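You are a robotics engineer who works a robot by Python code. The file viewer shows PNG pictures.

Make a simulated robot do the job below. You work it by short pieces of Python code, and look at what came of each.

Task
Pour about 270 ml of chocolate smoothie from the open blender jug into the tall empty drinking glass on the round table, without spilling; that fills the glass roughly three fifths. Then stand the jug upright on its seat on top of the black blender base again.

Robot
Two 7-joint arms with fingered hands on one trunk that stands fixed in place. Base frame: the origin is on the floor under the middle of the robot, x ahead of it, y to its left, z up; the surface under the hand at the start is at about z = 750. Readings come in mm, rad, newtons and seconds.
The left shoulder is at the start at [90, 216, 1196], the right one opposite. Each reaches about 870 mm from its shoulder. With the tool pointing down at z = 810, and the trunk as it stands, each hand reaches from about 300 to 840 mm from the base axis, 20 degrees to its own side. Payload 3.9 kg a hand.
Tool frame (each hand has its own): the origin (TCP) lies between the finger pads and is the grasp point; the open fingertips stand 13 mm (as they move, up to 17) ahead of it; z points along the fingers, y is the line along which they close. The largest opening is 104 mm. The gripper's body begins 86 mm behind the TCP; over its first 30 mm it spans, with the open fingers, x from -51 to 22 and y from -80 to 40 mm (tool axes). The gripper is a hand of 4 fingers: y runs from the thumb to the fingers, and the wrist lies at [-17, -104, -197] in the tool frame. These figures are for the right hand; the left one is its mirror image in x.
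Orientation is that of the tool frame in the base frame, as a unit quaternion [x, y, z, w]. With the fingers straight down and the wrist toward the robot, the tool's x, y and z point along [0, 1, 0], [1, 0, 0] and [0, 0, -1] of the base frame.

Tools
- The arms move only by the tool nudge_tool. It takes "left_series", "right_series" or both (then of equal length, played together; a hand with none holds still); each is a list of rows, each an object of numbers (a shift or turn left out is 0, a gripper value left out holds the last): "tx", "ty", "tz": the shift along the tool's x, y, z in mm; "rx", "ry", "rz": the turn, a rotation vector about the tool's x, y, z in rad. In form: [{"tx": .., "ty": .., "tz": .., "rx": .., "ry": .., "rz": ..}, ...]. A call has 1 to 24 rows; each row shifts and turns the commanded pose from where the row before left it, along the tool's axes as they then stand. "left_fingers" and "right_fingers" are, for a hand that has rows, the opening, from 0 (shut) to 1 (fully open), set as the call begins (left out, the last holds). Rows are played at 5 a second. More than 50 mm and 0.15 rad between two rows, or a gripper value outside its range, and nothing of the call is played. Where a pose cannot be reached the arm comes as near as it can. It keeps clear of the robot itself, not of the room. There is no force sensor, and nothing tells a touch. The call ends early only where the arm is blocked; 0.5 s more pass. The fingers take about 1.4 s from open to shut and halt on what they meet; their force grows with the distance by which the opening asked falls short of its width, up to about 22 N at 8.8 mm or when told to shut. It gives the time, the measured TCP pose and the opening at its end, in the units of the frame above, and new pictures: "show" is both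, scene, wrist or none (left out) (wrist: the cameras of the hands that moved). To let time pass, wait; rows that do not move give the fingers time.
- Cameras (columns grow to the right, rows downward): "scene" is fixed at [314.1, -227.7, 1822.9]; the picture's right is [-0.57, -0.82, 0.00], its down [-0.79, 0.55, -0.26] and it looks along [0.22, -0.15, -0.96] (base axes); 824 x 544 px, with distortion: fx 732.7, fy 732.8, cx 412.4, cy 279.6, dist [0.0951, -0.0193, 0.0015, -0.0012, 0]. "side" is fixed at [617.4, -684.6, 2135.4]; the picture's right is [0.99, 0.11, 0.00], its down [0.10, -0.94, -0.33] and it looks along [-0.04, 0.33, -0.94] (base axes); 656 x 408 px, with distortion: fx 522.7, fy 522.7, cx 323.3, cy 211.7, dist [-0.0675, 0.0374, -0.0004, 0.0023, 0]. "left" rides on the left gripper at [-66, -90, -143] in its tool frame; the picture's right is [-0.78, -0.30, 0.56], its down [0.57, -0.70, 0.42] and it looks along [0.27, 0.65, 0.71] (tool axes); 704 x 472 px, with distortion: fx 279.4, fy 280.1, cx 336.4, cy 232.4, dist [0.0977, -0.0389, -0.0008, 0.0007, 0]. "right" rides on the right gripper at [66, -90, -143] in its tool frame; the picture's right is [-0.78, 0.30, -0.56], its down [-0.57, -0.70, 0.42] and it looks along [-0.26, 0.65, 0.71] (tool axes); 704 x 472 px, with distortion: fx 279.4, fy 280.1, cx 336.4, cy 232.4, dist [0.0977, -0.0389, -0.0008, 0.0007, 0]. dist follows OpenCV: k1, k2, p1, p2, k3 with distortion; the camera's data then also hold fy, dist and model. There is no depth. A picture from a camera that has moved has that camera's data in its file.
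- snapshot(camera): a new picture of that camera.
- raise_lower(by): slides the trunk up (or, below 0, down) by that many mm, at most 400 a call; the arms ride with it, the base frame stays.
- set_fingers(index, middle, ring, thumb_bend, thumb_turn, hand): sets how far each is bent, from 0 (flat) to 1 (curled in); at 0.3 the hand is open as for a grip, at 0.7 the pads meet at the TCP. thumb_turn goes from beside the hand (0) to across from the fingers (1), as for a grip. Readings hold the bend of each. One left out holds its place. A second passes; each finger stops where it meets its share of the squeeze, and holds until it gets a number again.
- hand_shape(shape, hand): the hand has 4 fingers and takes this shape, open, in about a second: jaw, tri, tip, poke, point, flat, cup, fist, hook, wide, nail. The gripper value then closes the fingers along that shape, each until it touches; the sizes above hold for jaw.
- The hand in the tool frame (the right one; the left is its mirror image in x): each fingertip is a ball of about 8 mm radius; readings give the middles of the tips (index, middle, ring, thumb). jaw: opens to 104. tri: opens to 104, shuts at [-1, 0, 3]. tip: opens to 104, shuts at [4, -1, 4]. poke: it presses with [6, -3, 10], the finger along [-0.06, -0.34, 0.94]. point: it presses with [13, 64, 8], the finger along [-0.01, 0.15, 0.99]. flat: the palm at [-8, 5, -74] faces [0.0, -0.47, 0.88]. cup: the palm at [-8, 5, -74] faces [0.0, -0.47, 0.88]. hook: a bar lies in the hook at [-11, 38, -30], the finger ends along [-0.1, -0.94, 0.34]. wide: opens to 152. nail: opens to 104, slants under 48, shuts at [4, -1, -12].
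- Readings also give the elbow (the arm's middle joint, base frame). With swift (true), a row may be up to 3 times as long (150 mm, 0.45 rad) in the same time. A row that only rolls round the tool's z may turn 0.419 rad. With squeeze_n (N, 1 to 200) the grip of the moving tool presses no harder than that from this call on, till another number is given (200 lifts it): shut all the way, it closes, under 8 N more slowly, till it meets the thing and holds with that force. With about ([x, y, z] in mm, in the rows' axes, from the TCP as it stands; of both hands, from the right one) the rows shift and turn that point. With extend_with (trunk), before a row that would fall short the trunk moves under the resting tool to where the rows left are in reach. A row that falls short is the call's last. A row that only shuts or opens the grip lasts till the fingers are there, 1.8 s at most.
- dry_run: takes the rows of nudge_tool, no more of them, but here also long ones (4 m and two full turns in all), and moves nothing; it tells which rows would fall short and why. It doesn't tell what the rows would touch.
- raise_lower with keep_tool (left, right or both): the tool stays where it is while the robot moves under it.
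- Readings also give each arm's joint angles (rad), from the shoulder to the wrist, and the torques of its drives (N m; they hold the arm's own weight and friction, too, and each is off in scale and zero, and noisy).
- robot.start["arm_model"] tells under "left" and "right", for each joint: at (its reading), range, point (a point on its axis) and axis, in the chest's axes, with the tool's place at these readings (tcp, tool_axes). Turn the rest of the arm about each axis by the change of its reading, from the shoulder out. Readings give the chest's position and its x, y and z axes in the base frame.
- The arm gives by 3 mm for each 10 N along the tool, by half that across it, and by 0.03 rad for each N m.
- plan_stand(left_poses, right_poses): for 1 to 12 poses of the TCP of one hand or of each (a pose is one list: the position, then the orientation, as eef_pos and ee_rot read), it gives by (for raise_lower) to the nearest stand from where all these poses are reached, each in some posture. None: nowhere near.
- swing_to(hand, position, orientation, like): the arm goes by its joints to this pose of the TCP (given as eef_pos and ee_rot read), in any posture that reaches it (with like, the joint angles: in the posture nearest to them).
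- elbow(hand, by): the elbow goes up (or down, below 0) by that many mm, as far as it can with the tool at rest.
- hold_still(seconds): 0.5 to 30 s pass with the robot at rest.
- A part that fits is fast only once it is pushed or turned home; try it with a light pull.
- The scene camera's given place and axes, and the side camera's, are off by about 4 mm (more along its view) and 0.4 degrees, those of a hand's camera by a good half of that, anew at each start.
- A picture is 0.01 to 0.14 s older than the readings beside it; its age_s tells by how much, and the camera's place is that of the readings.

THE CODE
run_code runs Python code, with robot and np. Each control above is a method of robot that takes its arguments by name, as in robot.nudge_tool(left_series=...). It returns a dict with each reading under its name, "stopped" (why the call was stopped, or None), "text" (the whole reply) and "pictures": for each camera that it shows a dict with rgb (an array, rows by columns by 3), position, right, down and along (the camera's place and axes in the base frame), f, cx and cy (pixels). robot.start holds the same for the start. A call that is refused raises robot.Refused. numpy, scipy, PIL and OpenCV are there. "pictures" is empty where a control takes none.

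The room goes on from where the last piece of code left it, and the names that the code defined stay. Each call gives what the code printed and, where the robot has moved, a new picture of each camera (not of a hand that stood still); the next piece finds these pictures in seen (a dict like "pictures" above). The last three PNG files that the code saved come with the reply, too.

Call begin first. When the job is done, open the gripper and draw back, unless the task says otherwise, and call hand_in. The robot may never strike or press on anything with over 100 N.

Request:
begin()

```text
The code runs in /workdir/runs/start0.
t: 0.0
left_eef_pos: [606.4, -31.0, 1187.2]
left_ee_rot: [0.707, 0.707, 0.0, -0.001]
left_grip_width: 104.1
left_shape: jaw
left_bend: [0.3, 0.3, 0.3, 0.3, 0.98]
left_fingertips: [[-12.0, 58.8, 3.3], [10.9, 60.3, 3.6], [34.9, 59.5, -0.1], [0.2, -60.4, 1.2]]
left_joint angles: [1.782, 0.714, -1.08, 1.309, -1.88, 1.559, -2.192]
left_joint torques: [18.2, 6.6, 7.76, -1.74, 0.25, -0.61, 0.43]
left_elbow: [358.9, 284.2, 1291.9]
right_eef_pos: [360.9, -487.5, 1186.1]
right_ee_rot: [0.707, 0.707, 0.0, 0.0]
right_grip_width: 103.5
right_shape: jaw
right_bend: [0.3, 0.3, 0.3, 0.3, 0.98]
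right_fingertips: [[11.2, 58.6, 2.8], [-11.2, 60.6, 3.5], [-35.0, 59.5, -0.8], [-0.2, -59.3, 1.4]]
right_joint angles: [-0.012, 1.14, 1.014, 2.187, 1.459, -2.011, 0.262]
right_joint torques: [5.59, 12.64, 4.82, 0.23, -0.63, 0.87, -0.02]
right_elbow: [85.3, -495.6, 1074.1]
trunk travel left (down, up): [-625.0, 315.0]
chest position: [0.0, -0.2, 1173.3]
chest axes: [[1.0, 0.0004, -0.0002], [-0.0004, 1.0, 0.0002], [0.0002, -0.0002, 1.0]]
at 0 s; pictures: scene, right, left, side
```

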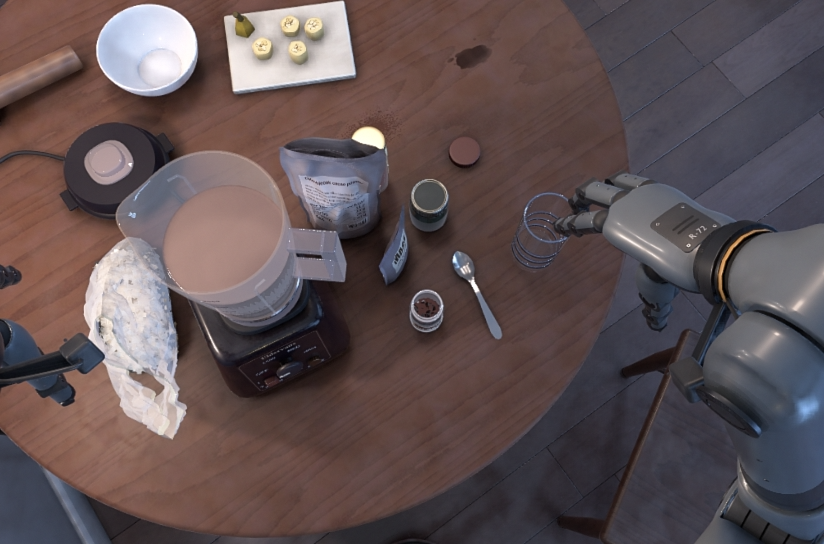

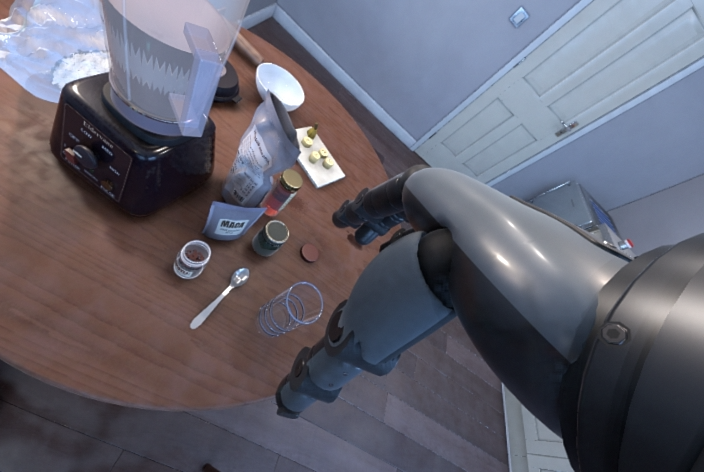

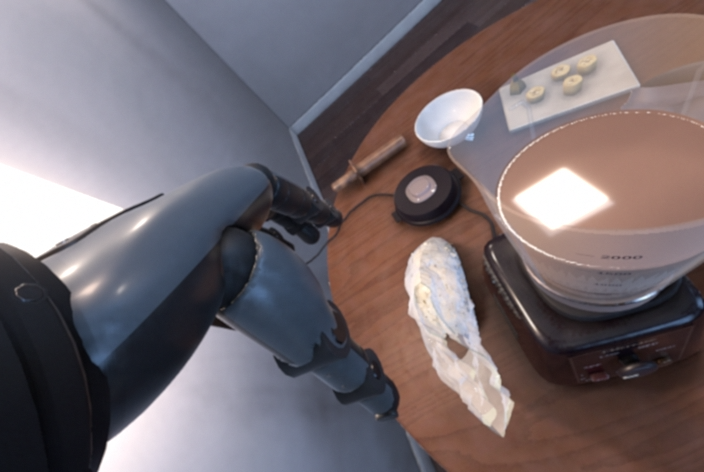

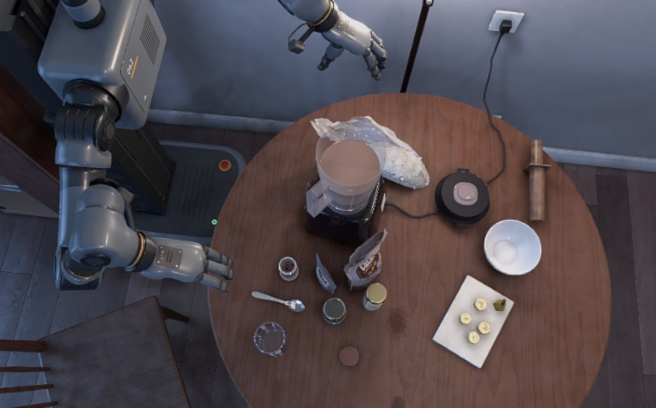

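```python
import numpy as np, cv2, json
from PIL import Image
print(robot.start.keys())
for k,v in robot.start.items():
    if k not in('pictures','text'): print(k, v)
P0=robot.start['pictures']
for k,p in P0.items():
    print(k,{a:b for a,b in p.items() if a!='rgb'}, p['rgb'].shape)
def crop(p,box,s,name,grid=None):
    im=p['rgb'] if isinstance(p,dict) else p
    x0,y0,x1,y1=box
    c=cv2.resize(np.ascontiguousarray(im[y0:y1,x0:x1]),None,fx=s,fy=s,interpolation=cv2.INTER_CUBIC)
    if grid:
        for x in range((x0//grid+1)*grid,x1,grid):
            X=int((x-x0+0.5)*s); cv2.line(c,(X,0),(X,8),(255,255,0),1); cv2.putText(c,str(x),(X-12,20),0,0.4,(255,255,0),1)
        for y in range((y0//grid+1)*grid,y1,grid):
            Y=int((y-y0+0.5)*s); cv2.line(c,(0,Y),(8,Y),(255,255,0),1); cv2.putText(c,str(y),(10,Y+4),0,0.4,(255,255,0),1)
    Image.fromarray(c).save(name)
    return c
crop(P0['scene'],(100,130,380,410),4,'a.png',20)
crop(P0['right'],(30,0,350,350),3,'b.png',20)
crop(P0['side'],(230,110,430,380),4,'c.png',20)
```

```text
dict_keys(['stopped', 'text', 't', 'left_eef_pos', 'left_ee_rot', 'left_grip_width', 'left_shape', 'left_bend', 'left_fingertips', 'left_joint angles', 'left_joint torques', 'left_elbow', 'right_eef_pos', 'right_ee_rot', 'right_grip_width', 'right_shape', 'right_bend', 'right_fingertips', 'right_joint angles', 'right_joint torques', 'right_elbow', 'trunk travel left (down, up)', 'chest position', 'chest axes', 'pictures', 'arm_model'])
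stopped None
t 0.0
left_eef_pos [606.4, -31.0, 1187.2]
left_ee_rot [0.707, 0.707, 0.0, -0.001]
left_grip_width 104.1
left_shape jaw
left_bend [0.3, 0.3, 0.3, 0.3, 0.98]
left_fingertips [[-12.0, 58.8, 3.3], [10.9, 60.3, 3.6], [34.9, 59.5, -0.1], [0.2, -60.4, 1.2]]
left_joint angles [1.782, 0.714, -1.08, 1.309, -1.88, 1.559, -2.192]
left_joint torques [18.2, 6.6, 7.76, -1.74, 0.25, -0.61, 0.43]
left_elbow [358.9, 284.2, 1291.9]
right_eef_pos [360.9, -487.5, 1186.1]
right_ee_rot [0.707, 0.707, 0.0, 0.0]
right_grip_width 103.5
right_shape jaw
right_bend [0.3, 0.3, 0.3, 0.3, 0.98]
right_fingertips [[11.2, 58.6, 2.8], [-11.2, 60.6, 3.5], [-35.0, 59.5, -0.8], [-0.2, -59.3, 1.4]]
right_joint angles [-0.012, 1.14, 1.014, 2.187, 1.459, -2.011, 0.262]
right_joint torques [5.59, 12.64, 4.82, 0.23, -0.63, 0.87, -0.02]
right_elbow [85.3, -495.6, 1074.1]
trunk travel left (down, up) [-625.0, 315.0]
chest position [0.0, -0.2, 1173.3]
chest axes [[1.0, 0.0004, -0.0002], [-0.0004, 1.0, 0.0002], [0.0002, -0.0002, 1.0]]
arm_model {'left': {'at': [1.7825, 0.71349, -1.08106, 1.30812, -1.88042, 1.55928, -2.19161], 'range': [[-1.15192, 2.96706], [-0.40143, 2.56563], [-2.56563, 2.56563], [0.03491, 2.51327], [-2.86234, 2.86234], [-2.00713, 2.00713], [-3.00197, 3.00197]], 'point': [[69.8, 153.7, 0.1], [89.9, 215.9, 23.8], [167.6, 244.3, 50.1], [356.1, 282.8, 119.4], [431.4, 210.7, 163.2], [500.8, -13.6, 212.1], [533.9, -13.6, 168.2]], 'axis': [[0.0, -0.9554, -0.2954], [-0.2103, -0.2888, 0.934], [-0.8952, -0.3271, -0.3027], [0.3704, -0.1684, -0.9135], [-0.4717, 0.8131, -0.3411], [0.6493, 0.5821, 0.4895], [-0.6019, -0.0002, 0.7986]], 'slides': [False, False, False, False, False, False, False], 'tcp': [605.3, -30.4, 15.6], 'tool_axes': [[-0.0004, 1.0, -0.0001], [1.0, 0.0004, 0.0001], [0.0001, -0.0001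, -1.0]]}, 'right': {'at': [-0.01187, 1.14005, 1.01369, 2.18672, 1.45857, -2.0101, 0.26145], 'range': [[-1.15192, 2.96706], [-0.40143, 2.56563], [-2.56563, 2.56563], [0.03491, 2.51327], [-2.86234, 2.86234], [-2.00713, 2.00713], [-3.00197, 3.00197]], 'point': [[69.8, -153.4, 0.1], [69.6, -222.9, 0.1], [68.9, -301.7, -36.1], [83.3, -496.3, -97.8], [140.5, -498.9, -0.3], [255.7, -504.1, 209.9], [288.8, -504.1, 166.0]], 'axis': [[0.0, -0.9553, 0.2957], [-0.9999, 0.0035, 0.0112], [-0.0079, -0.9087, -0.4173], [-0.8441, -0.2177, 0.49], [0.4422, 0.2342, 0.8658], [0.2068, -0.9659, 0.1557], [0.6019, 0.0001, -0.7986]], 'slides': [False, False, False, False, False, False, False], 'tcp': [360.2, -487.3, 13.4], 'tool_axes': [[-0.0004, 1.0, -0.0002], [1.0, 0.0004, 0.0001], [0.0001, -0.0002, -1.0]]}}
scene {'position': array([ 314.1, -227.7, 1822.9]), 'right': array([-0.5739, -0.8189,  0.    ]), 'down': array([-0.7898,  0.5535, -0.2644]), 'along': array([ 0.2165, -0.1517, -0.9644]), 'f': 732.7, 'cx': 412.4, 'cy': 279.6, 'fy': 732.8, 'dist': array([ 0.0951, -0.0193,  0.0015, -0.0012,  0.    ]), 'model': 'radial', 'age_s': 0.02} (544, 824, 3)
right {'position': array([ 271.5, -421.4, 1328.6]), 'right': array([ 0.298 , -0.7754,  0.5568]), 'down': array([-0.701 , -0.5737, -0.4236]), 'along': array([ 0.6478, -0.2641, -0.7145]), 'f': 279.4, 'cx': 336.4, 'cy': 232.4, 'fy': 280.1, 'dist': array([ 0.0977, -0.0389, -0.0008,  0.0007,  0.    ]), 'model': 'radial', 'age_s': 0.043} (472, 704, 3)
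left {'position': array([ 516. ,  -97.6, 1331.3]), 'right': array([-0.2957, -0.7763, -0.5567]), 'down': array([-0.7015,  0.572 , -0.4251]), 'along': array([ 0.6486,  0.2648, -0.7137]), 'f': 279.4, 'cx': 336.4, 'cy': 232.4, 'fy': 280.1, 'dist': array([ 0.0977, -0.0389, -0.0008,  0.0007,  0.    ]), 'model': 'radial', 'age_s': 0.039} (472, 704, 3)
side {'position': array([ 617.4, -684.6, 2135.4]), 'right': array([0.9942, 0.1076, 0.    ]), 'down': array([ 0.1015, -0.9378, -0.3319]), 'along': array([-0.0357,  0.33  , -0.9433]), 'f': 522.7, 'cx': 323.3, 'cy': 211.7, 'fy': 522.7, 'dist': array([-0.0675,  0.0374, -0.0004,  0.0023,  0.    ]), 'model': 'radial', 'age_s': 0.029} (408, 656, 3)
at 0 s; pictures: a.png, b.png, c.png
```

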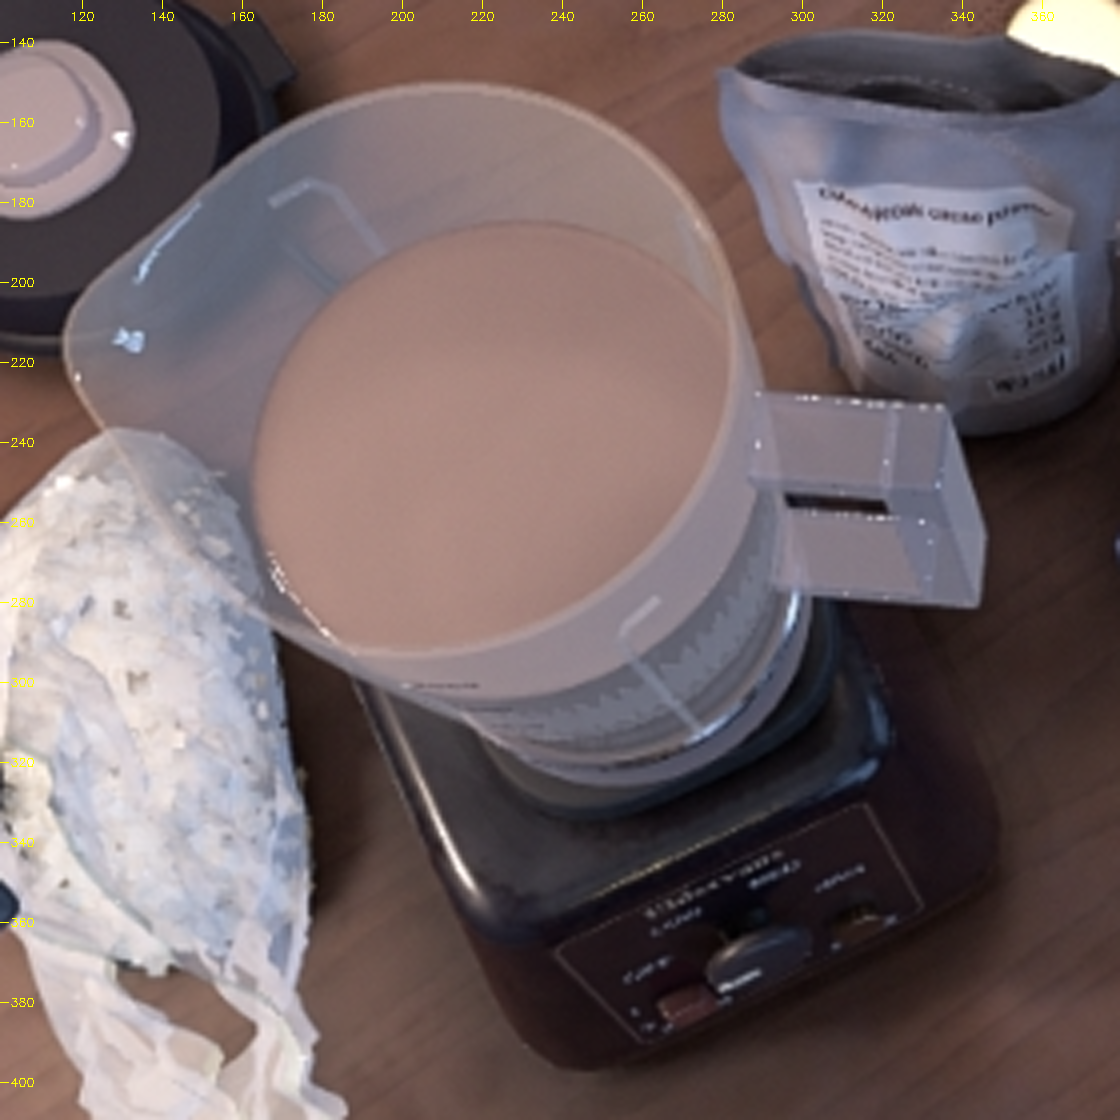

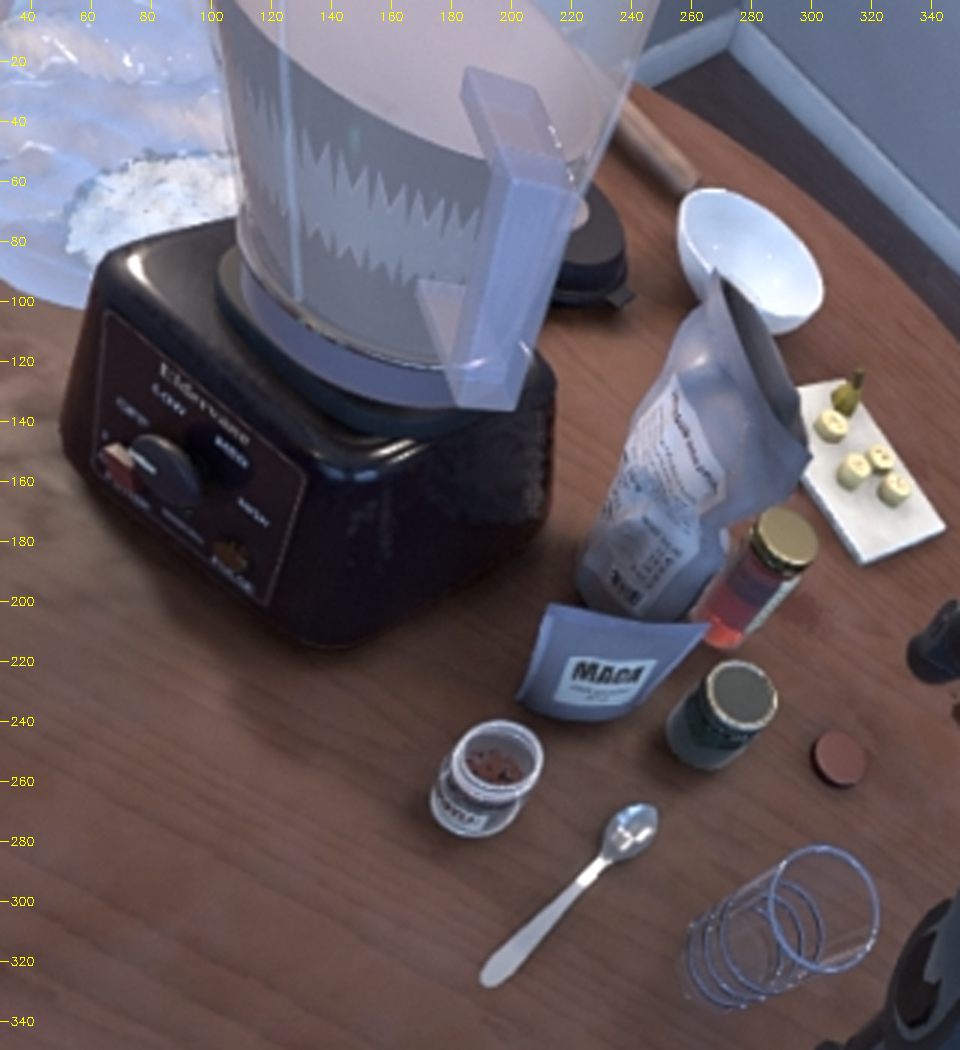

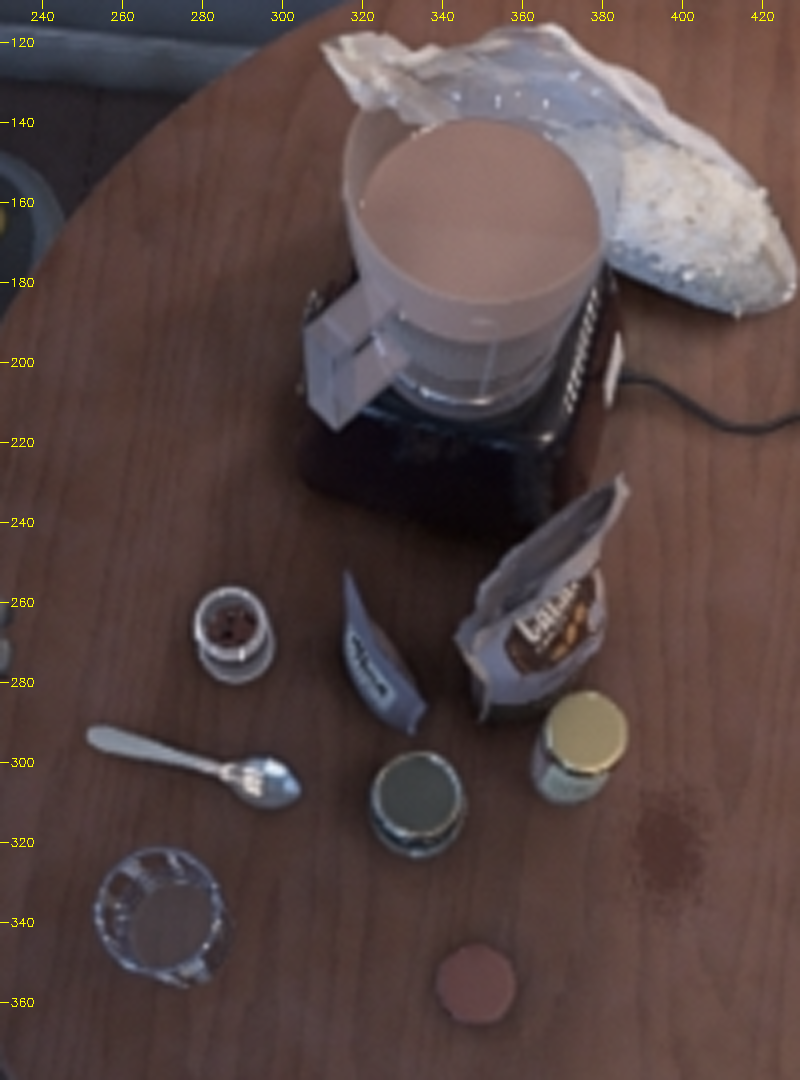

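```python
from scipy.spatial.transform import Rotation as Rot
from scipy.optimize import least_squares
np.set_printoptions(precision=3,suppress=True,linewidth=160)
def camR(p):
    R=np.array([p['right'],p['down'],p['along']],float)
    u,s,vt=np.linalg.svd(R); return u@vt
def Kmat(p): return np.array([[p['f'],0,p['cx']],[0,p.get('fy',p['f']),p['cy']],[0,0,1.]])
def proj(p,X):
    X=np.atleast_2d(np.array(X,float))
    c=(X-p['position'])@camR(p).T
    x=c[:,0]/c[:,2]; y=c[:,1]/c[:,2]
    k1,k2,p1,p2,k3=p['dist']
    r2=x*x+y*y; r2c=np.minimum(r2,3.0)
    d=1+k1*r2c+k2*r2c**2+k3*r2c**3
    xd=x*d+2*p1*x*y+p2*(r2+2*x*x); yd=y*d+p1*(r2+2*y*y)+2*p2*x*y
    return np.c_[p['f']*xd+p['cx'],p['fy']*yd+p['cy']]
def ray(p,uv):
    n=cv2.undistortPointsIter(np.array([[uv]],float),Kmat(p),np.array(p['dist'],float),None,None,(3,100,1e-9))[0,0]
    d=camR(p).T@np.array([n[0],n[1],1]); return np.array(p['position'],float),d/np.linalg.norm(d)
def onz(p,uv,z):
    o,d=ray(p,uv); return o+d*(z-o[2])/d[2]
def tri(*obs):
    A=np.zeros((3,3));b=np.zeros(3);rs=[]
    for p,uv in obs:
        o,d=ray(p,uv);M=np.eye(3)-np.outer(d,d);A+=M;b+=M@o;rs.append((o,M))
    X=np.linalg.solve(A,b)
    return X,[round(float(np.linalg.norm(M@(X-o))),1) for o,M in rs]
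S,Sd,Rr,Ll=P0['scene'],P0['side'],P0['right'],P0['left']
print('lid',tri((S,(464,150.5)),(Sd,(348.5,355.5)),(Rr,(309.3,252))))
print('spoon end',tri((S,(499,338)),(Sd,(251.5,293.5)),(Rr,(191,328))))
print('glass top',tri((S,(548.5,217)),(Sd,(269,337.5)),(Rr,(304,302.5))))
print('jar top',tri((S,(429.5,196)),(Sd,(334,308)),(Rr,(276.5,231))))
crop(P0['scene'],(480,170,600,290),8,'a.png',10)
crop(P0['left'],(420,0,704,400),3,'b.png',20)
crop(P0['right'],(240,265,340,350),9,'c.png',10)
```

```text
lid (array([ 673.535, -582.534,  766.199]), [3.7, 3.3, 0.5])
spoon end (array([ 403.765, -451.167,  759.713]), [4.3, 3.6, 1.4])
glass top (array([ 482.713, -572.392,  904.954]), [5.3, 4.1, 1.3])
jar top (array([ 623.343, -477.592,  831.315]), [2.5, 1.7, 1.1])
at 0 s; pictures: a.png, b.png, c.png
```

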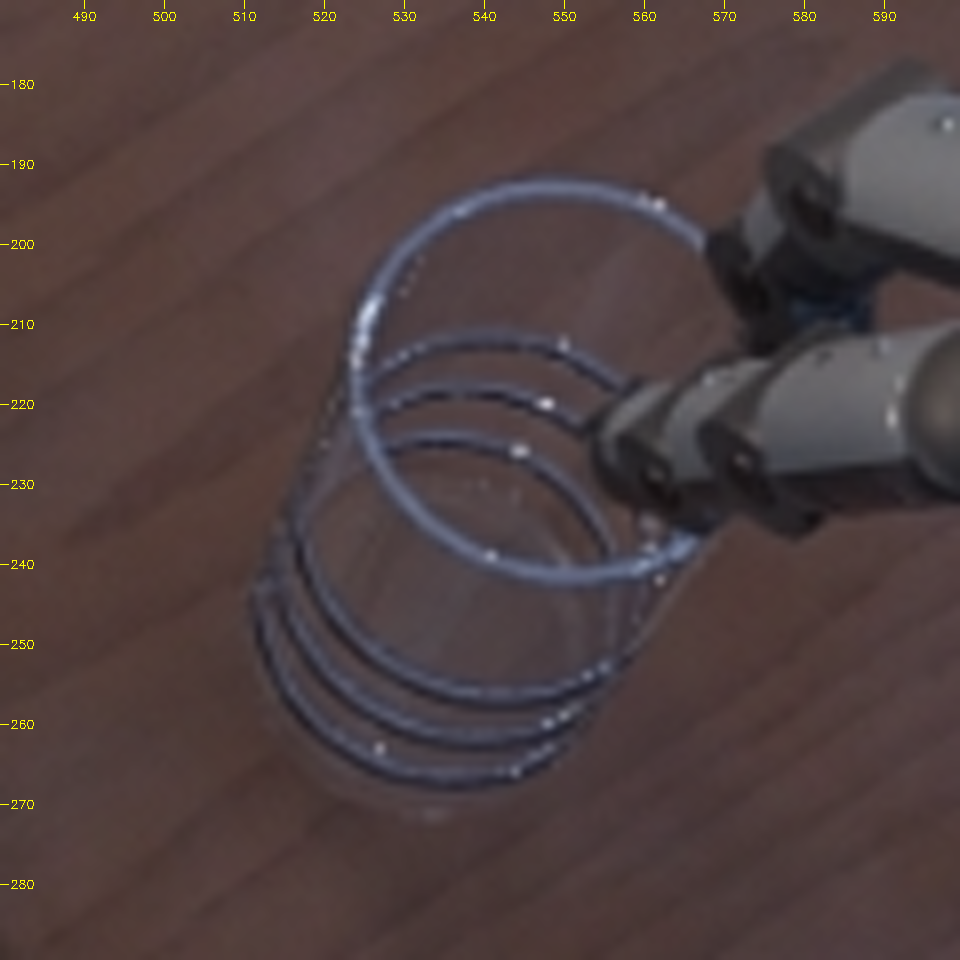

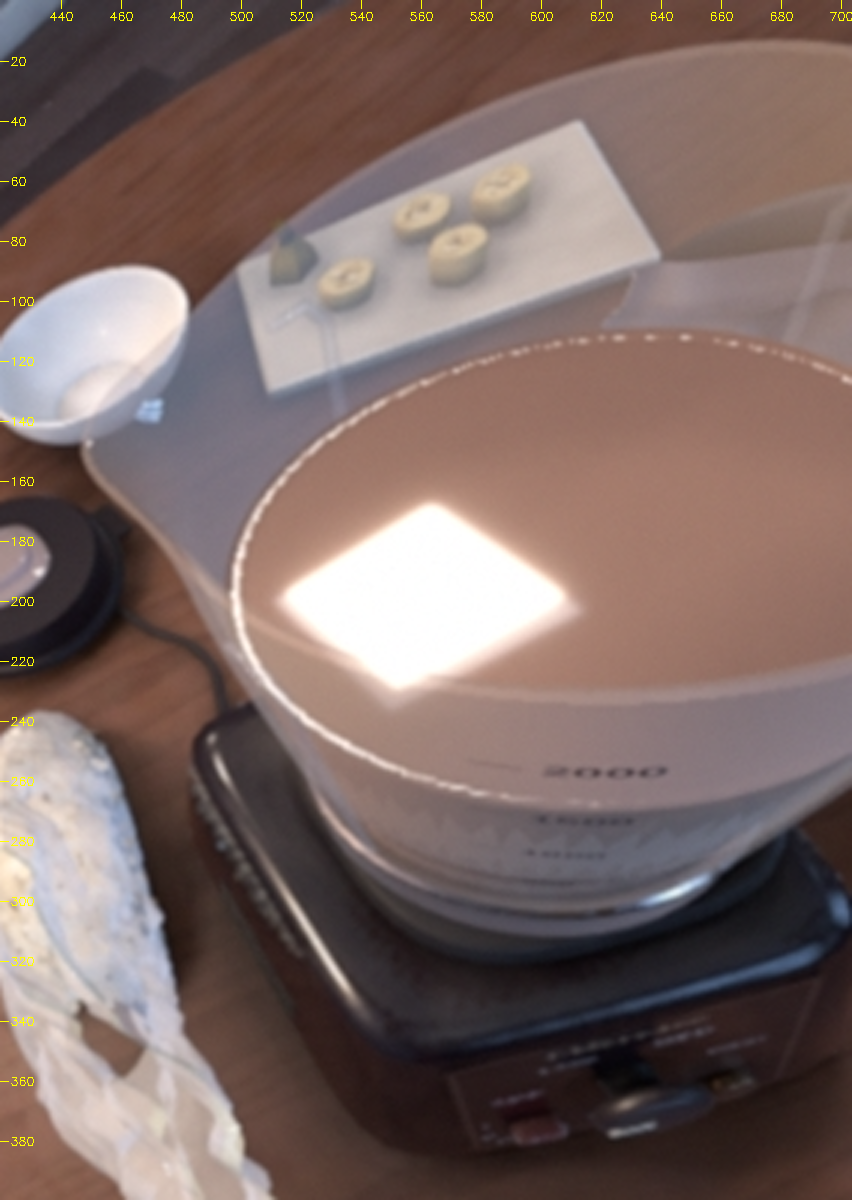

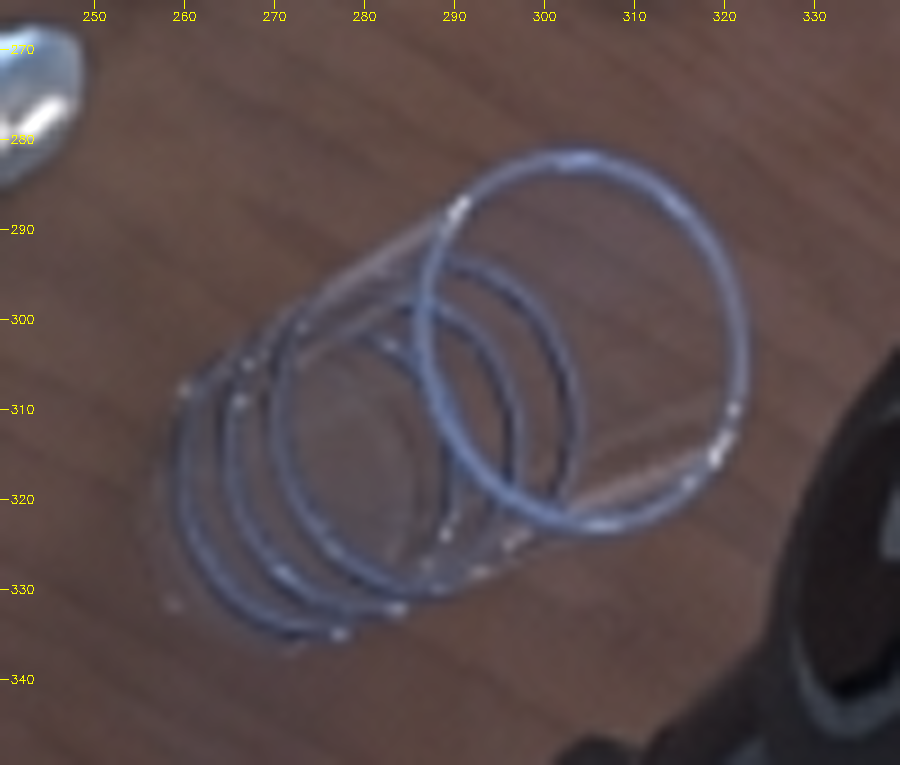

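```python
def circ(c,r,n=360,z=None):
    t=np.linspace(0,2*np.pi,n,endpoint=False)
    return np.c_[c[0]+r*np.cos(t),c[1]+r*np.sin(t),np.full(n,c[2])]
def curve_dist(P,pts):
    pts=np.array(pts,float); A=P; B=np.roll(P,-1,0); AB=B-A
    out=[]
    for q in pts:
        t=np.clip(((q-A)*AB).sum(1)/((AB*AB).sum(1)+1e-12),0,1)
        D=q-(A+t[:,None]*AB); d=np.linalg.norm(D,axis=1); i=d.argmin()
        s=np.sign(AB[i,0]*D[i,1]-AB[i,1]*D[i,0])
        out.append(d[i]*s)
    return np.array(out)
def fitcirc(obs,x0):
    f=lambda x: np.concatenate([curve_dist(proj(p,circ(x[:3],x[3])),pts) for p,pts in obs])
    r=least_squares(f,x0,x_scale=10); return r.x,np.round(r.fun,1)
def px(box,s,pts): return [(box[0]+(x+.5)/s-.5,box[1]+(y+.5)/s-.5) for x,y in pts]
rimS=px((100,130),4,[(450,84),(560,104),(660,170),(725,280),(732,370),(700,480),(620,575),(500,640),(400,655),(330,105)])
rimSd=px((230,110),4,[(345,180),(365,245),(420,288),(485,302),(550,285),(598,240),(358,115)])
rimL=px((420,0),3,[(780,42),(640,60),(500,110),(600,693),(720,688),(840,664),(470,685)])
print('rim',fitcirc([(S,rimS),(Sd,rimSd),(Ll,rimL)],[650,-230,1150,80]))
liqS=px((100,130),4,[(530,221),(400,248),(290,350),(253,470),(280,585),(340,650),(460,698),(560,675),(670,600),(650,250),(720,315)])
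liqSd=px((230,110),4,[(362,205),(400,145),(485,120),(560,145),(600,215),(580,290),(480,342),(400,315)])
liqL=px((420,0),3,[(235,595),(280,480),(400,392),(560,340),(680,335),(840,375),(270,690),(400,770),(580,805),(760,783)])
liqR=px((30,0),3,[(240,15),(300,70),(400,128),(480,157)])
print('liq',fitcirc([(S,liqS),(Sd,liqSd),(Ll,liqL),(Rr,liqR)],[650,-230,1090,75]))
glS=px((480,170),8,[(550,186),(460,212),(380,290),(357,380),(380,470),(450,545),(560,576),(660,558),(660,210)])
glR=px((240,265),9,[(580,158),(490,182),(435,255),(424,330),(450,430),(520,505),(600,527),(690,490),(742,380),(725,260),(670,195)])
glSd=px((230,110),4,[(160,850),(98,912),(160,978),(222,912)])
print('glass',fitcirc([(S,glS),(Rr,glR),(Sd,glSd)],[480,-570,900,33]))
print('spout',tri((S,px((100,130),4,[(66,340)])[0]),(Ll,px((420,0),3,[(86,450)])[0])))
# handle corners
hs=px((100,130),4,[(945,405),(928,490),(985,540),(978,605),(760,392),(752,478)])
hr=px((30,0),3,[(570,190),(512,178),(515,408),(455,405),(530,85),(466,68)])
hd=px((230,110),4,[(340,362),(307,328),(335,430),(307,400),(397,315),(362,280)])
for a,b,c in zip(hs,hr,hd): print(tri((S,a),(Rr,b),(Sd,c)))
```

```text
rim (array([ 622.665, -207.471, 1159.072,   70.816]), array([ 0.8,  0.3, -0.6, -0.8, -1.3, -1. , -0.8,  0.5,  1.6,  1.6,  0.6,  1.8,  1.4,  1.2,  0.4, -0.7,  0.9,  1.3, -0.1, -2.8, -0.7,  0.6,  0.5, -1.3]))
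liq (array([ 623.928, -209.445, 1084.81 ,   65.138]), array([-0.3,  1.2,  2. ,  3. ,  3.9,  3.2,  2.5, -2.3, -6.2, -0.4, -1.5,  0.8,  1.7,  1.7,  2.2,  1. , -0.7, -0.4,  0.1, -4. , -2.2, -1.1,  0.6,  0.6,  0.9,
       -2.7, -3. , -1.2,  0.2,  3. ,  3. ,  2.2,  2.2]))
glass (array([ 484.492, -573.441,  904.386,   35.092]), array([-0.4, -0. ,  0.8,  1.3,  1.6,  1.2, -0.3, -1.4, -1.2, -0.8, -1.1, -1.2, -1.2, -0.7, -0.1,  0.4,  0.5,  0.3,  0.5, -0.2,  0.2,  2.2,  1.2, -1.4]))
spout (array([ 675.157, -140.337, 1158.435]), [2.0, 2.0])
(array([ 558.601, -304.586, 1116.564]), [0.7, 0.3, 0.5])
(array([ 540.994, -290.111, 1118.164]), [2.2, 3.4, 2.7])
(array([ 555.367, -305.966, 1008.549]), [2.9, 3.2, 1.7])
(array([ 537.918, -291.598, 1009.752]), [2.7, 2.8, 2.6])
(array([ 586.891, -271.226, 1117.458]), [3.6, 1.3, 4.6])
(array([ 567.477, -257.183, 1119.682]), [3.9, 1.9, 3.3])
at 0 s; pictures: none, as the robot has not moved
```

```python
def show(r,h='right',full=False):
    print('t',r['t'],'stopped',r['stopped'],h,'pos',r[h+'_eef_pos'],'rot',r[h+'_ee_rot'],'w',r[h+'_grip_width'])
    print('   bend',r[h+'_bend'],'tips',r[h+'_fingertips'])
    if full: print('   q',r[h+'_joint angles'],'tau',r[h+'_joint torques'],'elbow',r[h+'_elbow'],'chest',r['chest position'])
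r=robot.hand_shape(shape='hook',hand='right'); show(r); print(r['text'])
H={}
H['hook_open']={c:robot.snapshot(camera=c)['pictures'][c] for c in ('scene','right','side')}
for o in (0.75,0.5,0.25,0.0):
    r=robot.nudge_tool(right_series=[{}]*3,right_fingers=o); show(r)
H['hook_shut']={c:robot.snapshot(camera=c)['pictures'][c] for c in ('scene','right','side')}
a=crop(H['hook_open']['scene'],(520,130,760,370),3,'a.png');b=crop(H['hook_shut']['scene'],(520,130,760,370),3,'a.png')
Image.fromarray(np.hstack([a,b])).save('a.png')
Image.fromarray(np.hstack([H['hook_open']['right']['rgb'],H['hook_shut']['right']['rgb']])).save('b.png')
```

```text
t 1.6 stopped None right pos [360.8, -487.9, 1186.0] rot [0.707, 0.707, 0.0, 0.0] w 40.3
   bend [0.58, 0.49, 0.53, 0.75, 0.13] tips [[11.3, 35.5, -16.7], [-11.4, 40.2, -8.1], [-33.2, 35.2, -13.2], [49.7, 48.4, -40.5]]
t: 1.6
left_eef_pos: [606.6, -31.1, 1187.1]
left_ee_rot: [0.707, 0.707, 0.0, -0.001]
left_grip_width: 104.1
left_shape: jaw
left_bend: [0.3, 0.3, 0.3, 0.3, 0.98]
left_fingertips: [[-12.0, 58.8, 3.3], [10.9, 60.3, 3.6], [34.9, 59.5, -0.1], [0.2, -60.4, 1.2]]
left_joint angles: [1.782, 0.714, -1.082, 1.307, -1.881, 1.559, -2.192]
left_joint torques: [18.02, 5.98, 7.41, -1.77, 0.19, -0.66, 0.39]
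left_elbow: [358.9, 284.2, 1291.9]
right_eef_pos: [360.8, -487.9, 1186.0]
right_ee_rot: [0.707, 0.707, 0.0, 0.0]
right_grip_width: 40.3
right_shape: hook
right_bend: [0.58, 0.49, 0.53, 0.75, 0.13]
right_fingertips: [[11.3, 35.5, -16.7], [-11.4, 40.2, -8.1], [-33.2, 35.2, -13.2], [49.7, 48.4, -40.5]]
right_joint angles: [-0.012, 1.14, 1.012, 2.185, 1.459, -2.009, 0.26]
right_joint torques: [5.67, 12.09, 4.69, 0.08, -0.59, 0.86, -0.01]
right_elbow: [82.6, -495.8, 1073.2]
trunk travel left (down, up): [-625.0, 315.0]
chest position: [-0.1, -0.2, 1173.3]
chest axes: [[1.0, 0.0, -0.0001], [0.0, 1.0, 0.0002], [0.0001, -0.0002, 1.0]]
t 2.8 stopped None right pos [360.8, -487.8, 1186.0] rot [0.707, 0.707, 0.0, 0.0] w 29.7
   bend [0.74, 0.71, 0.72, 0.76, 0.14] tips [[8.7, 20.8, -22.2], [-10.7, 22.9, -16.5], [-31.9, 18.2, -21.6], [49.7, 48.4, -40.5]]
t 4.2 stopped None right pos [360.8, -487.8, 1186.0] rot [0.707, 0.707, 0.0, 0.0] w 19.7
   bend [0.8, 0.79, 0.79, 0.78, 0.13] tips [[9.3, 12.4, -32.1], [-11.2, 13.2, -28.5], [-30.7, 9.4, -32.3], [48.8, 47.5, -41.5]]
t 6.0 stopped None right pos [360.8, -487.8, 1186.0] rot [0.707, 0.707, 0.0, 0.0] w 9.8
   bend [0.88, 0.86, 0.86, 0.77, 0.13] tips [[8.9, 6.1, -42.3], [-10.8, 6.7, -38.8], [-31.3, 2.7, -43.1], [48.8, 47.5, -41.5]]
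t 8.3 stopped None right pos [360.8, -487.8, 1186.0] rot [0.707, 0.707, 0.0, 0.0] w 0.1
   bend [0.99, 0.99, 0.96, 0.81, 0.13] tips [[8.7, 3.4, -55.3], [-10.5, 3.0, -55.5], [-31.0, 2.4, -57.1], [40.0, 52.0, -43.5]]
at 8 s; pictures: scene, right, side, a.png, b.png
```

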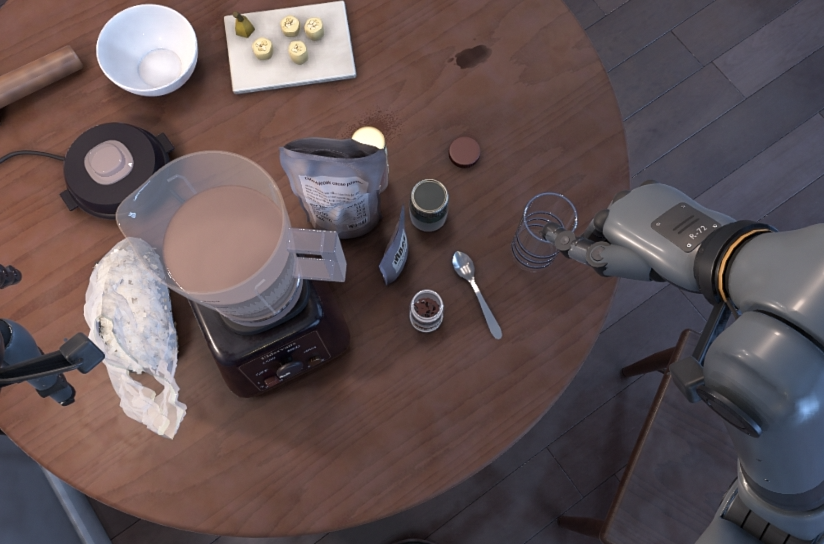

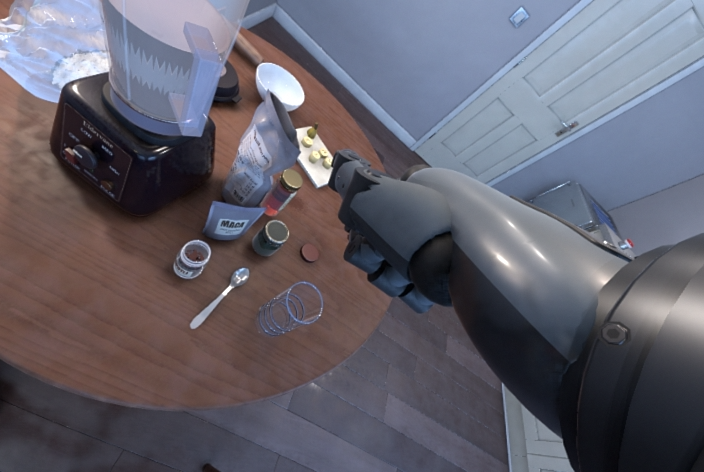

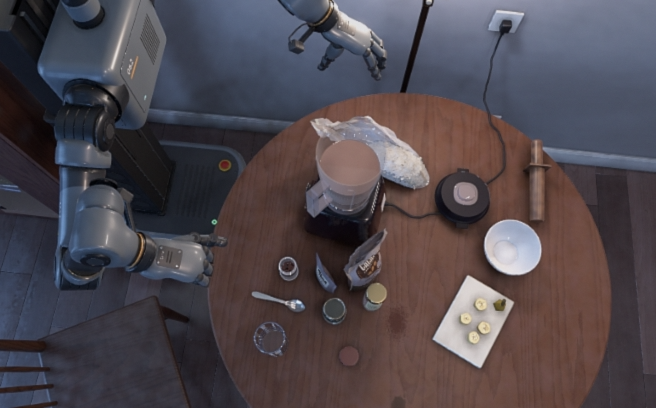

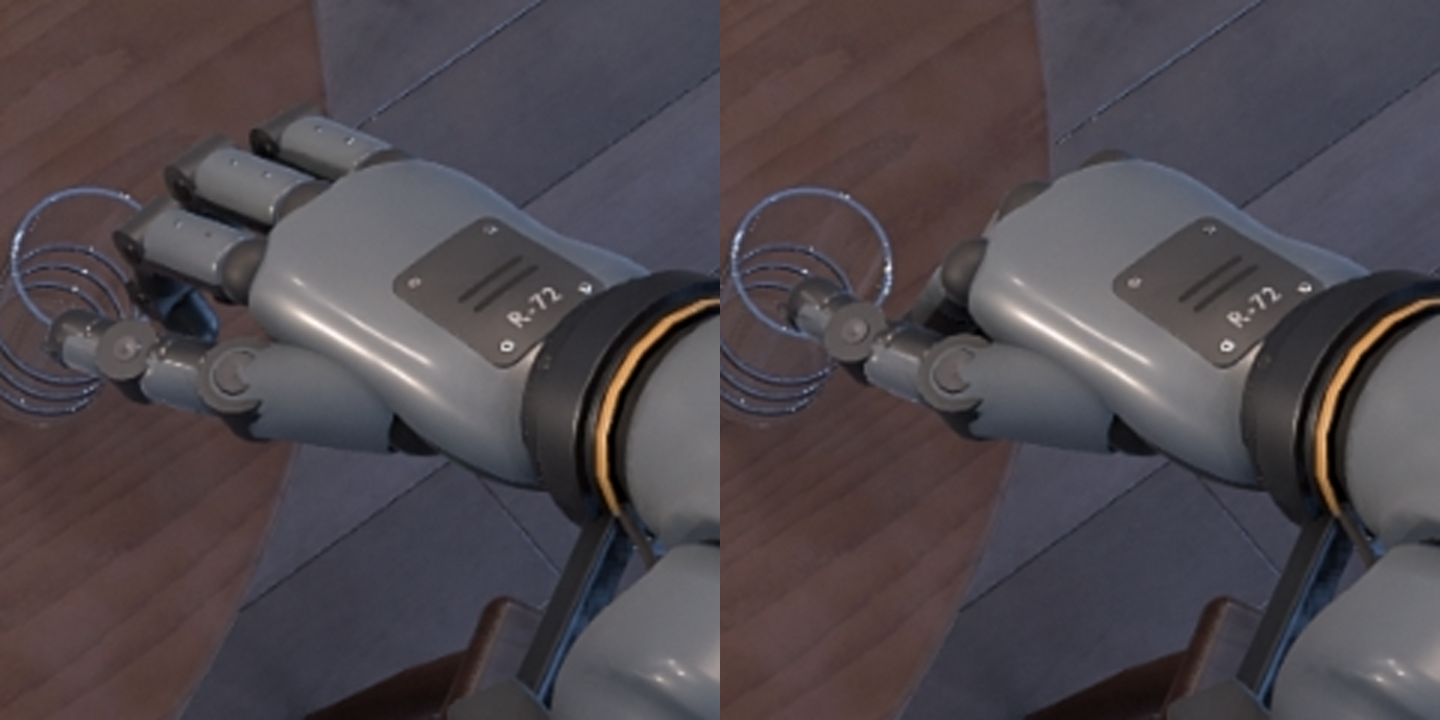

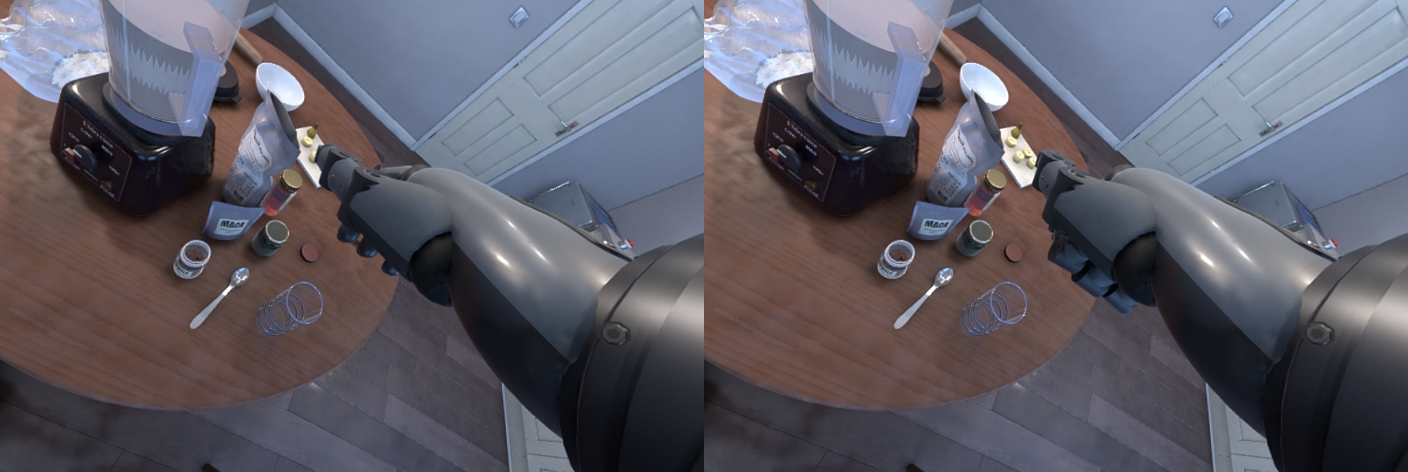

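```python
FT=[]
for b in (0.0,0.15,0.3,0.4,0.5,0.6,0.7,0.8,0.9,1.0):
    r=robot.set_fingers(index=b,middle=b,ring=b,thumb_bend=0.3,thumb_turn=0.0,hand='right')
    r=robot.hold_still(seconds=0.5)
    FT.append((b,r['right_bend'],r['right_fingertips'])); print(FT[-1])
r=robot.hand_shape(shape='hook',hand='right'); show(r)
AM=robot.start['arm_model']
def fk_chest(h,q,pts=False):
    m=AM[h]; R=np.eye(3); t=np.zeros(3); out=[]; axs=[]
    for i in range(7):
        a=np.array(m['axis'][i]); a/=np.linalg.norm(a); p=np.array(m['point'][i])
        out.append(R@p+t); axs.append(R@a)
        Ri=Rot.from_rotvec(a*(q[i]-m['at'][i])).as_matrix()
        t=t+R@(p-Ri@p); R=R@Ri
    Rt=Rot.from_matrix(R@np.array(m['tool_axes']).T).as_matrix()
    pt=R@np.array(m['tcp'])+t
    return (pt,Rt,np.array(out),np.array(axs)) if pts else (pt,Rt)
def ik(h,pos,R,q0,cz,w=0.5):
    rg=np.array(AM[h]['range']); pc=np.array(pos)-np.array([0,0,cz]); q0=np.clip(q0,rg[:,0]+1e-3,rg[:,1]-1e-3)
    def f(q):
        p,Rt=fk_chest(h,q)
        return np.r_[p-pc,300*Rot.from_matrix(Rt@R.T).as_rotvec(),w*(q-q0)]
    s=least_squares(f,q0,bounds=(rg[:,0],rg[:,1]),max_nfev=60)
    return s.x,np.linalg.norm(s.fun[:6]),np.minimum(s.x-rg[:,0],rg[:,1]-s.x).min()
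print(fk_chest('right',r['right_joint angles']))
```

```text
(0.0, [0.82, 0.78, 0.78, 0.33, 0.0], [[9.1, 8.5, -33.2], [-10.4, 12.6, -25.9], [-30.6, 10.7, -31.3], [108.5, -27.3, -79.0]])
(0.15, [0.59, 0.42, 0.48, 0.35, 0.0], [[9.6, 31.5, -13.3], [-11.1, 48.2, -7.7], [-32.8, 41.2, -11.8], [108.2, -30.3, -79.9]])
(0.3, [0.57, 0.3, 0.4, 0.36, 0.0], [[9.2, 27.1, -0.1], [-11.2, 60.3, 4.5], [-34.8, 46.3, -1.2], [108.2, -30.3, -79.9]])
(0.4, [0.4, 0.4, 0.4, 0.35, 0.0], [[11.0, 45.6, 3.5], [-10.9, 47.8, 4.0], [-33.6, 47.9, 0.0], [108.1, -28.8, -79.7]])
(0.5, [0.5, 0.5, 0.5, 0.3, 0.0], [[9.6, 32.8, 4.2], [-11.6, 34.0, 3.6], [-33.1, 33.2, 0.1], [108.1, -28.8, -79.7]])
(0.6, [0.6, 0.6, 0.6, 0.35, 0.0], [[8.7, 20.9, 4.3], [-12.0, 20.3, 3.5], [-31.1, 20.7, -0.2], [108.1, -28.8, -79.7]])
(0.7, [0.69, 0.69, 0.7, 0.35, 0.0], [[6.9, 8.2, 3.6], [-10.9, 7.4, 3.6], [-30.2, 8.3, 1.2], [108.1, -28.8, -79.7]])
(0.8, [0.77, 0.8, 0.79, 0.35, 0.0], [[6.7, -6.9, -6.2], [-11.6, -8.6, -14.7], [-29.0, -10.3, -16.4], [108.1, -28.8, -79.7]])
(0.9, [0.85, 0.9, 0.9, 0.35, 0.0], [[6.0, -16.5, -25.7], [-10.2, -13.1, -38.1], [-28.5, -15.5, -42.2], [108.1, -28.8, -79.7]])
(1.0, [0.95, 1.0, 1.0, 0.35, 0.0], [[6.5, -12.9, -47.0], [-10.8, -7.2, -56.5], [-30.4, -10.1, -61.0], [107.8, -30.2, -80.0]])
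t 26.0 stopped None right pos [360.8, -487.9, 1185.9] rot [0.707, 0.707, 0.0, 0.0] w 38.8
   bend [0.62, 0.55, 0.62, 0.75, 0.12] tips [[10.4, 32.2, -16.8], [-11.2, 35.3, -9.8], [-32.2, 28.7, -14.8], [56.3, 44.0, -41.8]]
(array([ 360.628, -487.411,   12.89 ]), array([[-0.002,  1.   , -0.001],
       [ 1.   ,  0.002,  0.001],
       [ 0.001, -0.001, -1.   ]]))
at 26 s; pictures: scene, right, side
```

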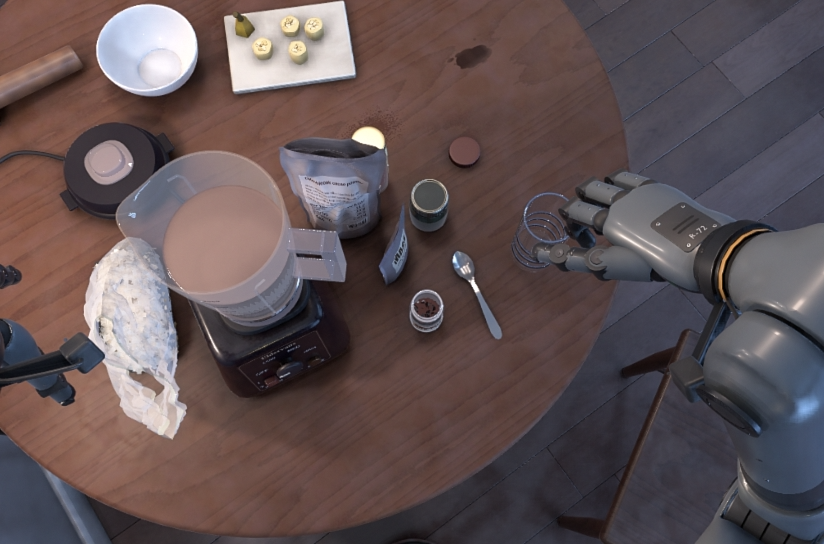

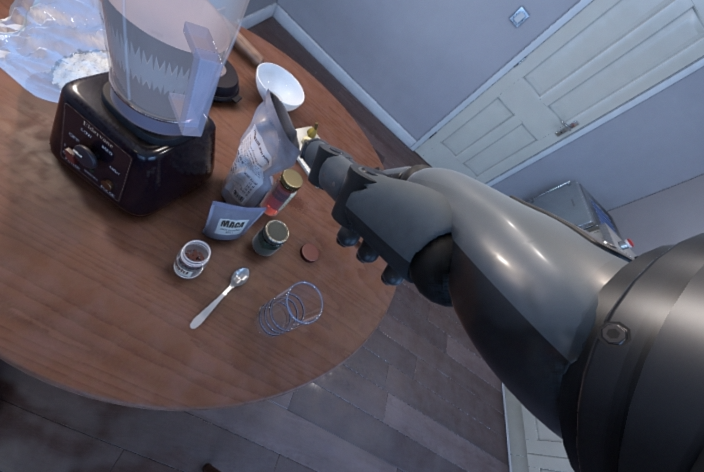

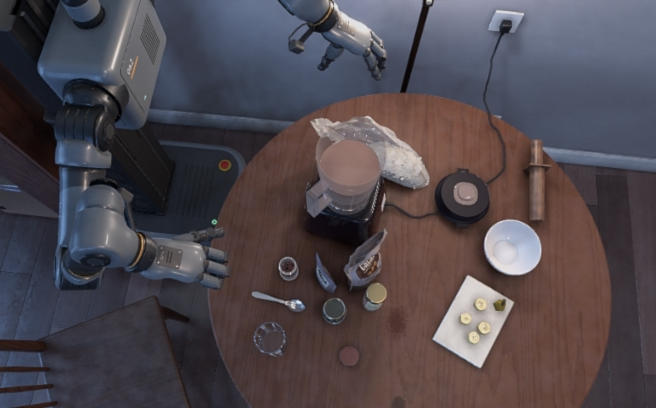

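```python
def Rup(psi_deg):
    p=np.radians(psi_deg); z=np.array([np.cos(p),np.sin(p),0]); x=np.array([0,0,1.]); return np.c_[x,np.cross(z,x),z]
def er(a): a=np.radians(a); return np.array([np.cos(a),np.sin(a),0])
def et(a): return er(a+90)
UP=np.array([0,0,1.])
def Rjug(az,tilt): # jug frame: x=pour dir,y=left,z=axis
    return Rot.from_euler('ZY',[az,tilt],degrees=True).as_matrix()
JC=np.array([623,-208,1159.]); AZ0=51
bar=np.array([555,-291,1063.])
Rg=Rup(AZ0); Pg=bar-Rg@np.array([-11,25,-42])
print(Pg)
rng=np.random.default_rng(0); rg=np.array(AM['right']['range'])
spout=JC+85*er(AZ0)
Rrel=Rjug(AZ0,0).T@Rg; Prel=Rjug(AZ0,0).T@(Pg-spout)
def pourpose(az,tilt,sp): Rj=Rjug(az,tilt); return sp+Rj@Prel,Rj@Rrel
qn=np.array(r['right_joint angles'])
for cz in (1173,1300,1420):
    sols=[]
    for i in range(14):
        q,e,m=ik('right',Pg,Rg,rng.uniform(rg[:,0],rg[:,1]),cz,w=0.05)
        if e<1: 
            el=fk_chest('right',q,True)[2][3]+[0,0,cz]
            sols.append((m,q,el))
    sols.sort(key=lambda s:-s[0])
    print('cz',cz)
    for s in sols[:5]: print('  ',round(s[0],2),s[1],s[2].round())
```

```text
[ 562.003 -242.627 1074.   ]
cz 1173
   0.43 [-0.187  0.551  0.222  2.08  -2.002  0.413 -2.05 ] [  43. -380.  930.]
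   0.41 [-0.222  0.902  0.166  2.106 -2.263  0.241 -1.492] [  42. -453.  998.]
   0.4 [-0.066  0.001  0.419  2.094 -2.058  0.793 -2.46 ] [  77. -236.  883.]
   0.39 [ 1.462  1.801 -2.088  2.123 -1.184 -0.752 -1.919] [ 134. -497. 1257.]
   0.39 [ 0.65   1.801 -1.214  2.125 -1.154 -0.679 -1.978] [ 120. -505. 1231.]
cz 1300
   0.49 [-0.292  0.479 -0.174  2.025  0.093 -0.061  1.889] [  10. -350. 1045.]
   0.47 [-0.294  0.468 -0.165  2.048  0.215 -0.086  1.76 ] [   9. -348. 1044.]
   0.37 [-0.209  1.05  -0.199  2.147  2.351  0.286  0.149] [  49. -471. 1150.]
   0.31 [ 0.298  1.483 -0.908  2.199  2.146  0.747  0.682] [ 132. -505. 1263.]
   0.31 [-0.279  0.458 -0.125  1.879 -0.71   0.092  2.691] [  14. -346. 1043.]
cz 1420
   0.65 [ 0.719  1.23  -1.635  1.859  1.941  1.062  0.938] [ 211. -470. 1346.]
   0.6 [-0.238  0.198 -0.073  1.536 -0.559  0.37   2.287] [  26. -277. 1138.]
   0.58 [ 0.898  1.164 -1.982  1.483 -1.29  -1.164 -1.77 ] [ 242. -455. 1354.]
   0.53 [ 0.936  1.153 -2.038  1.483 -1.264 -1.188 -1.762] [ 248. -452. 1358.]
   0.51 [-0.227  0.108  0.025  1.501 -0.791  0.444  2.435] [  30. -254. 1134.]
at 26 s; pictures: none, as the robot has not moved
```

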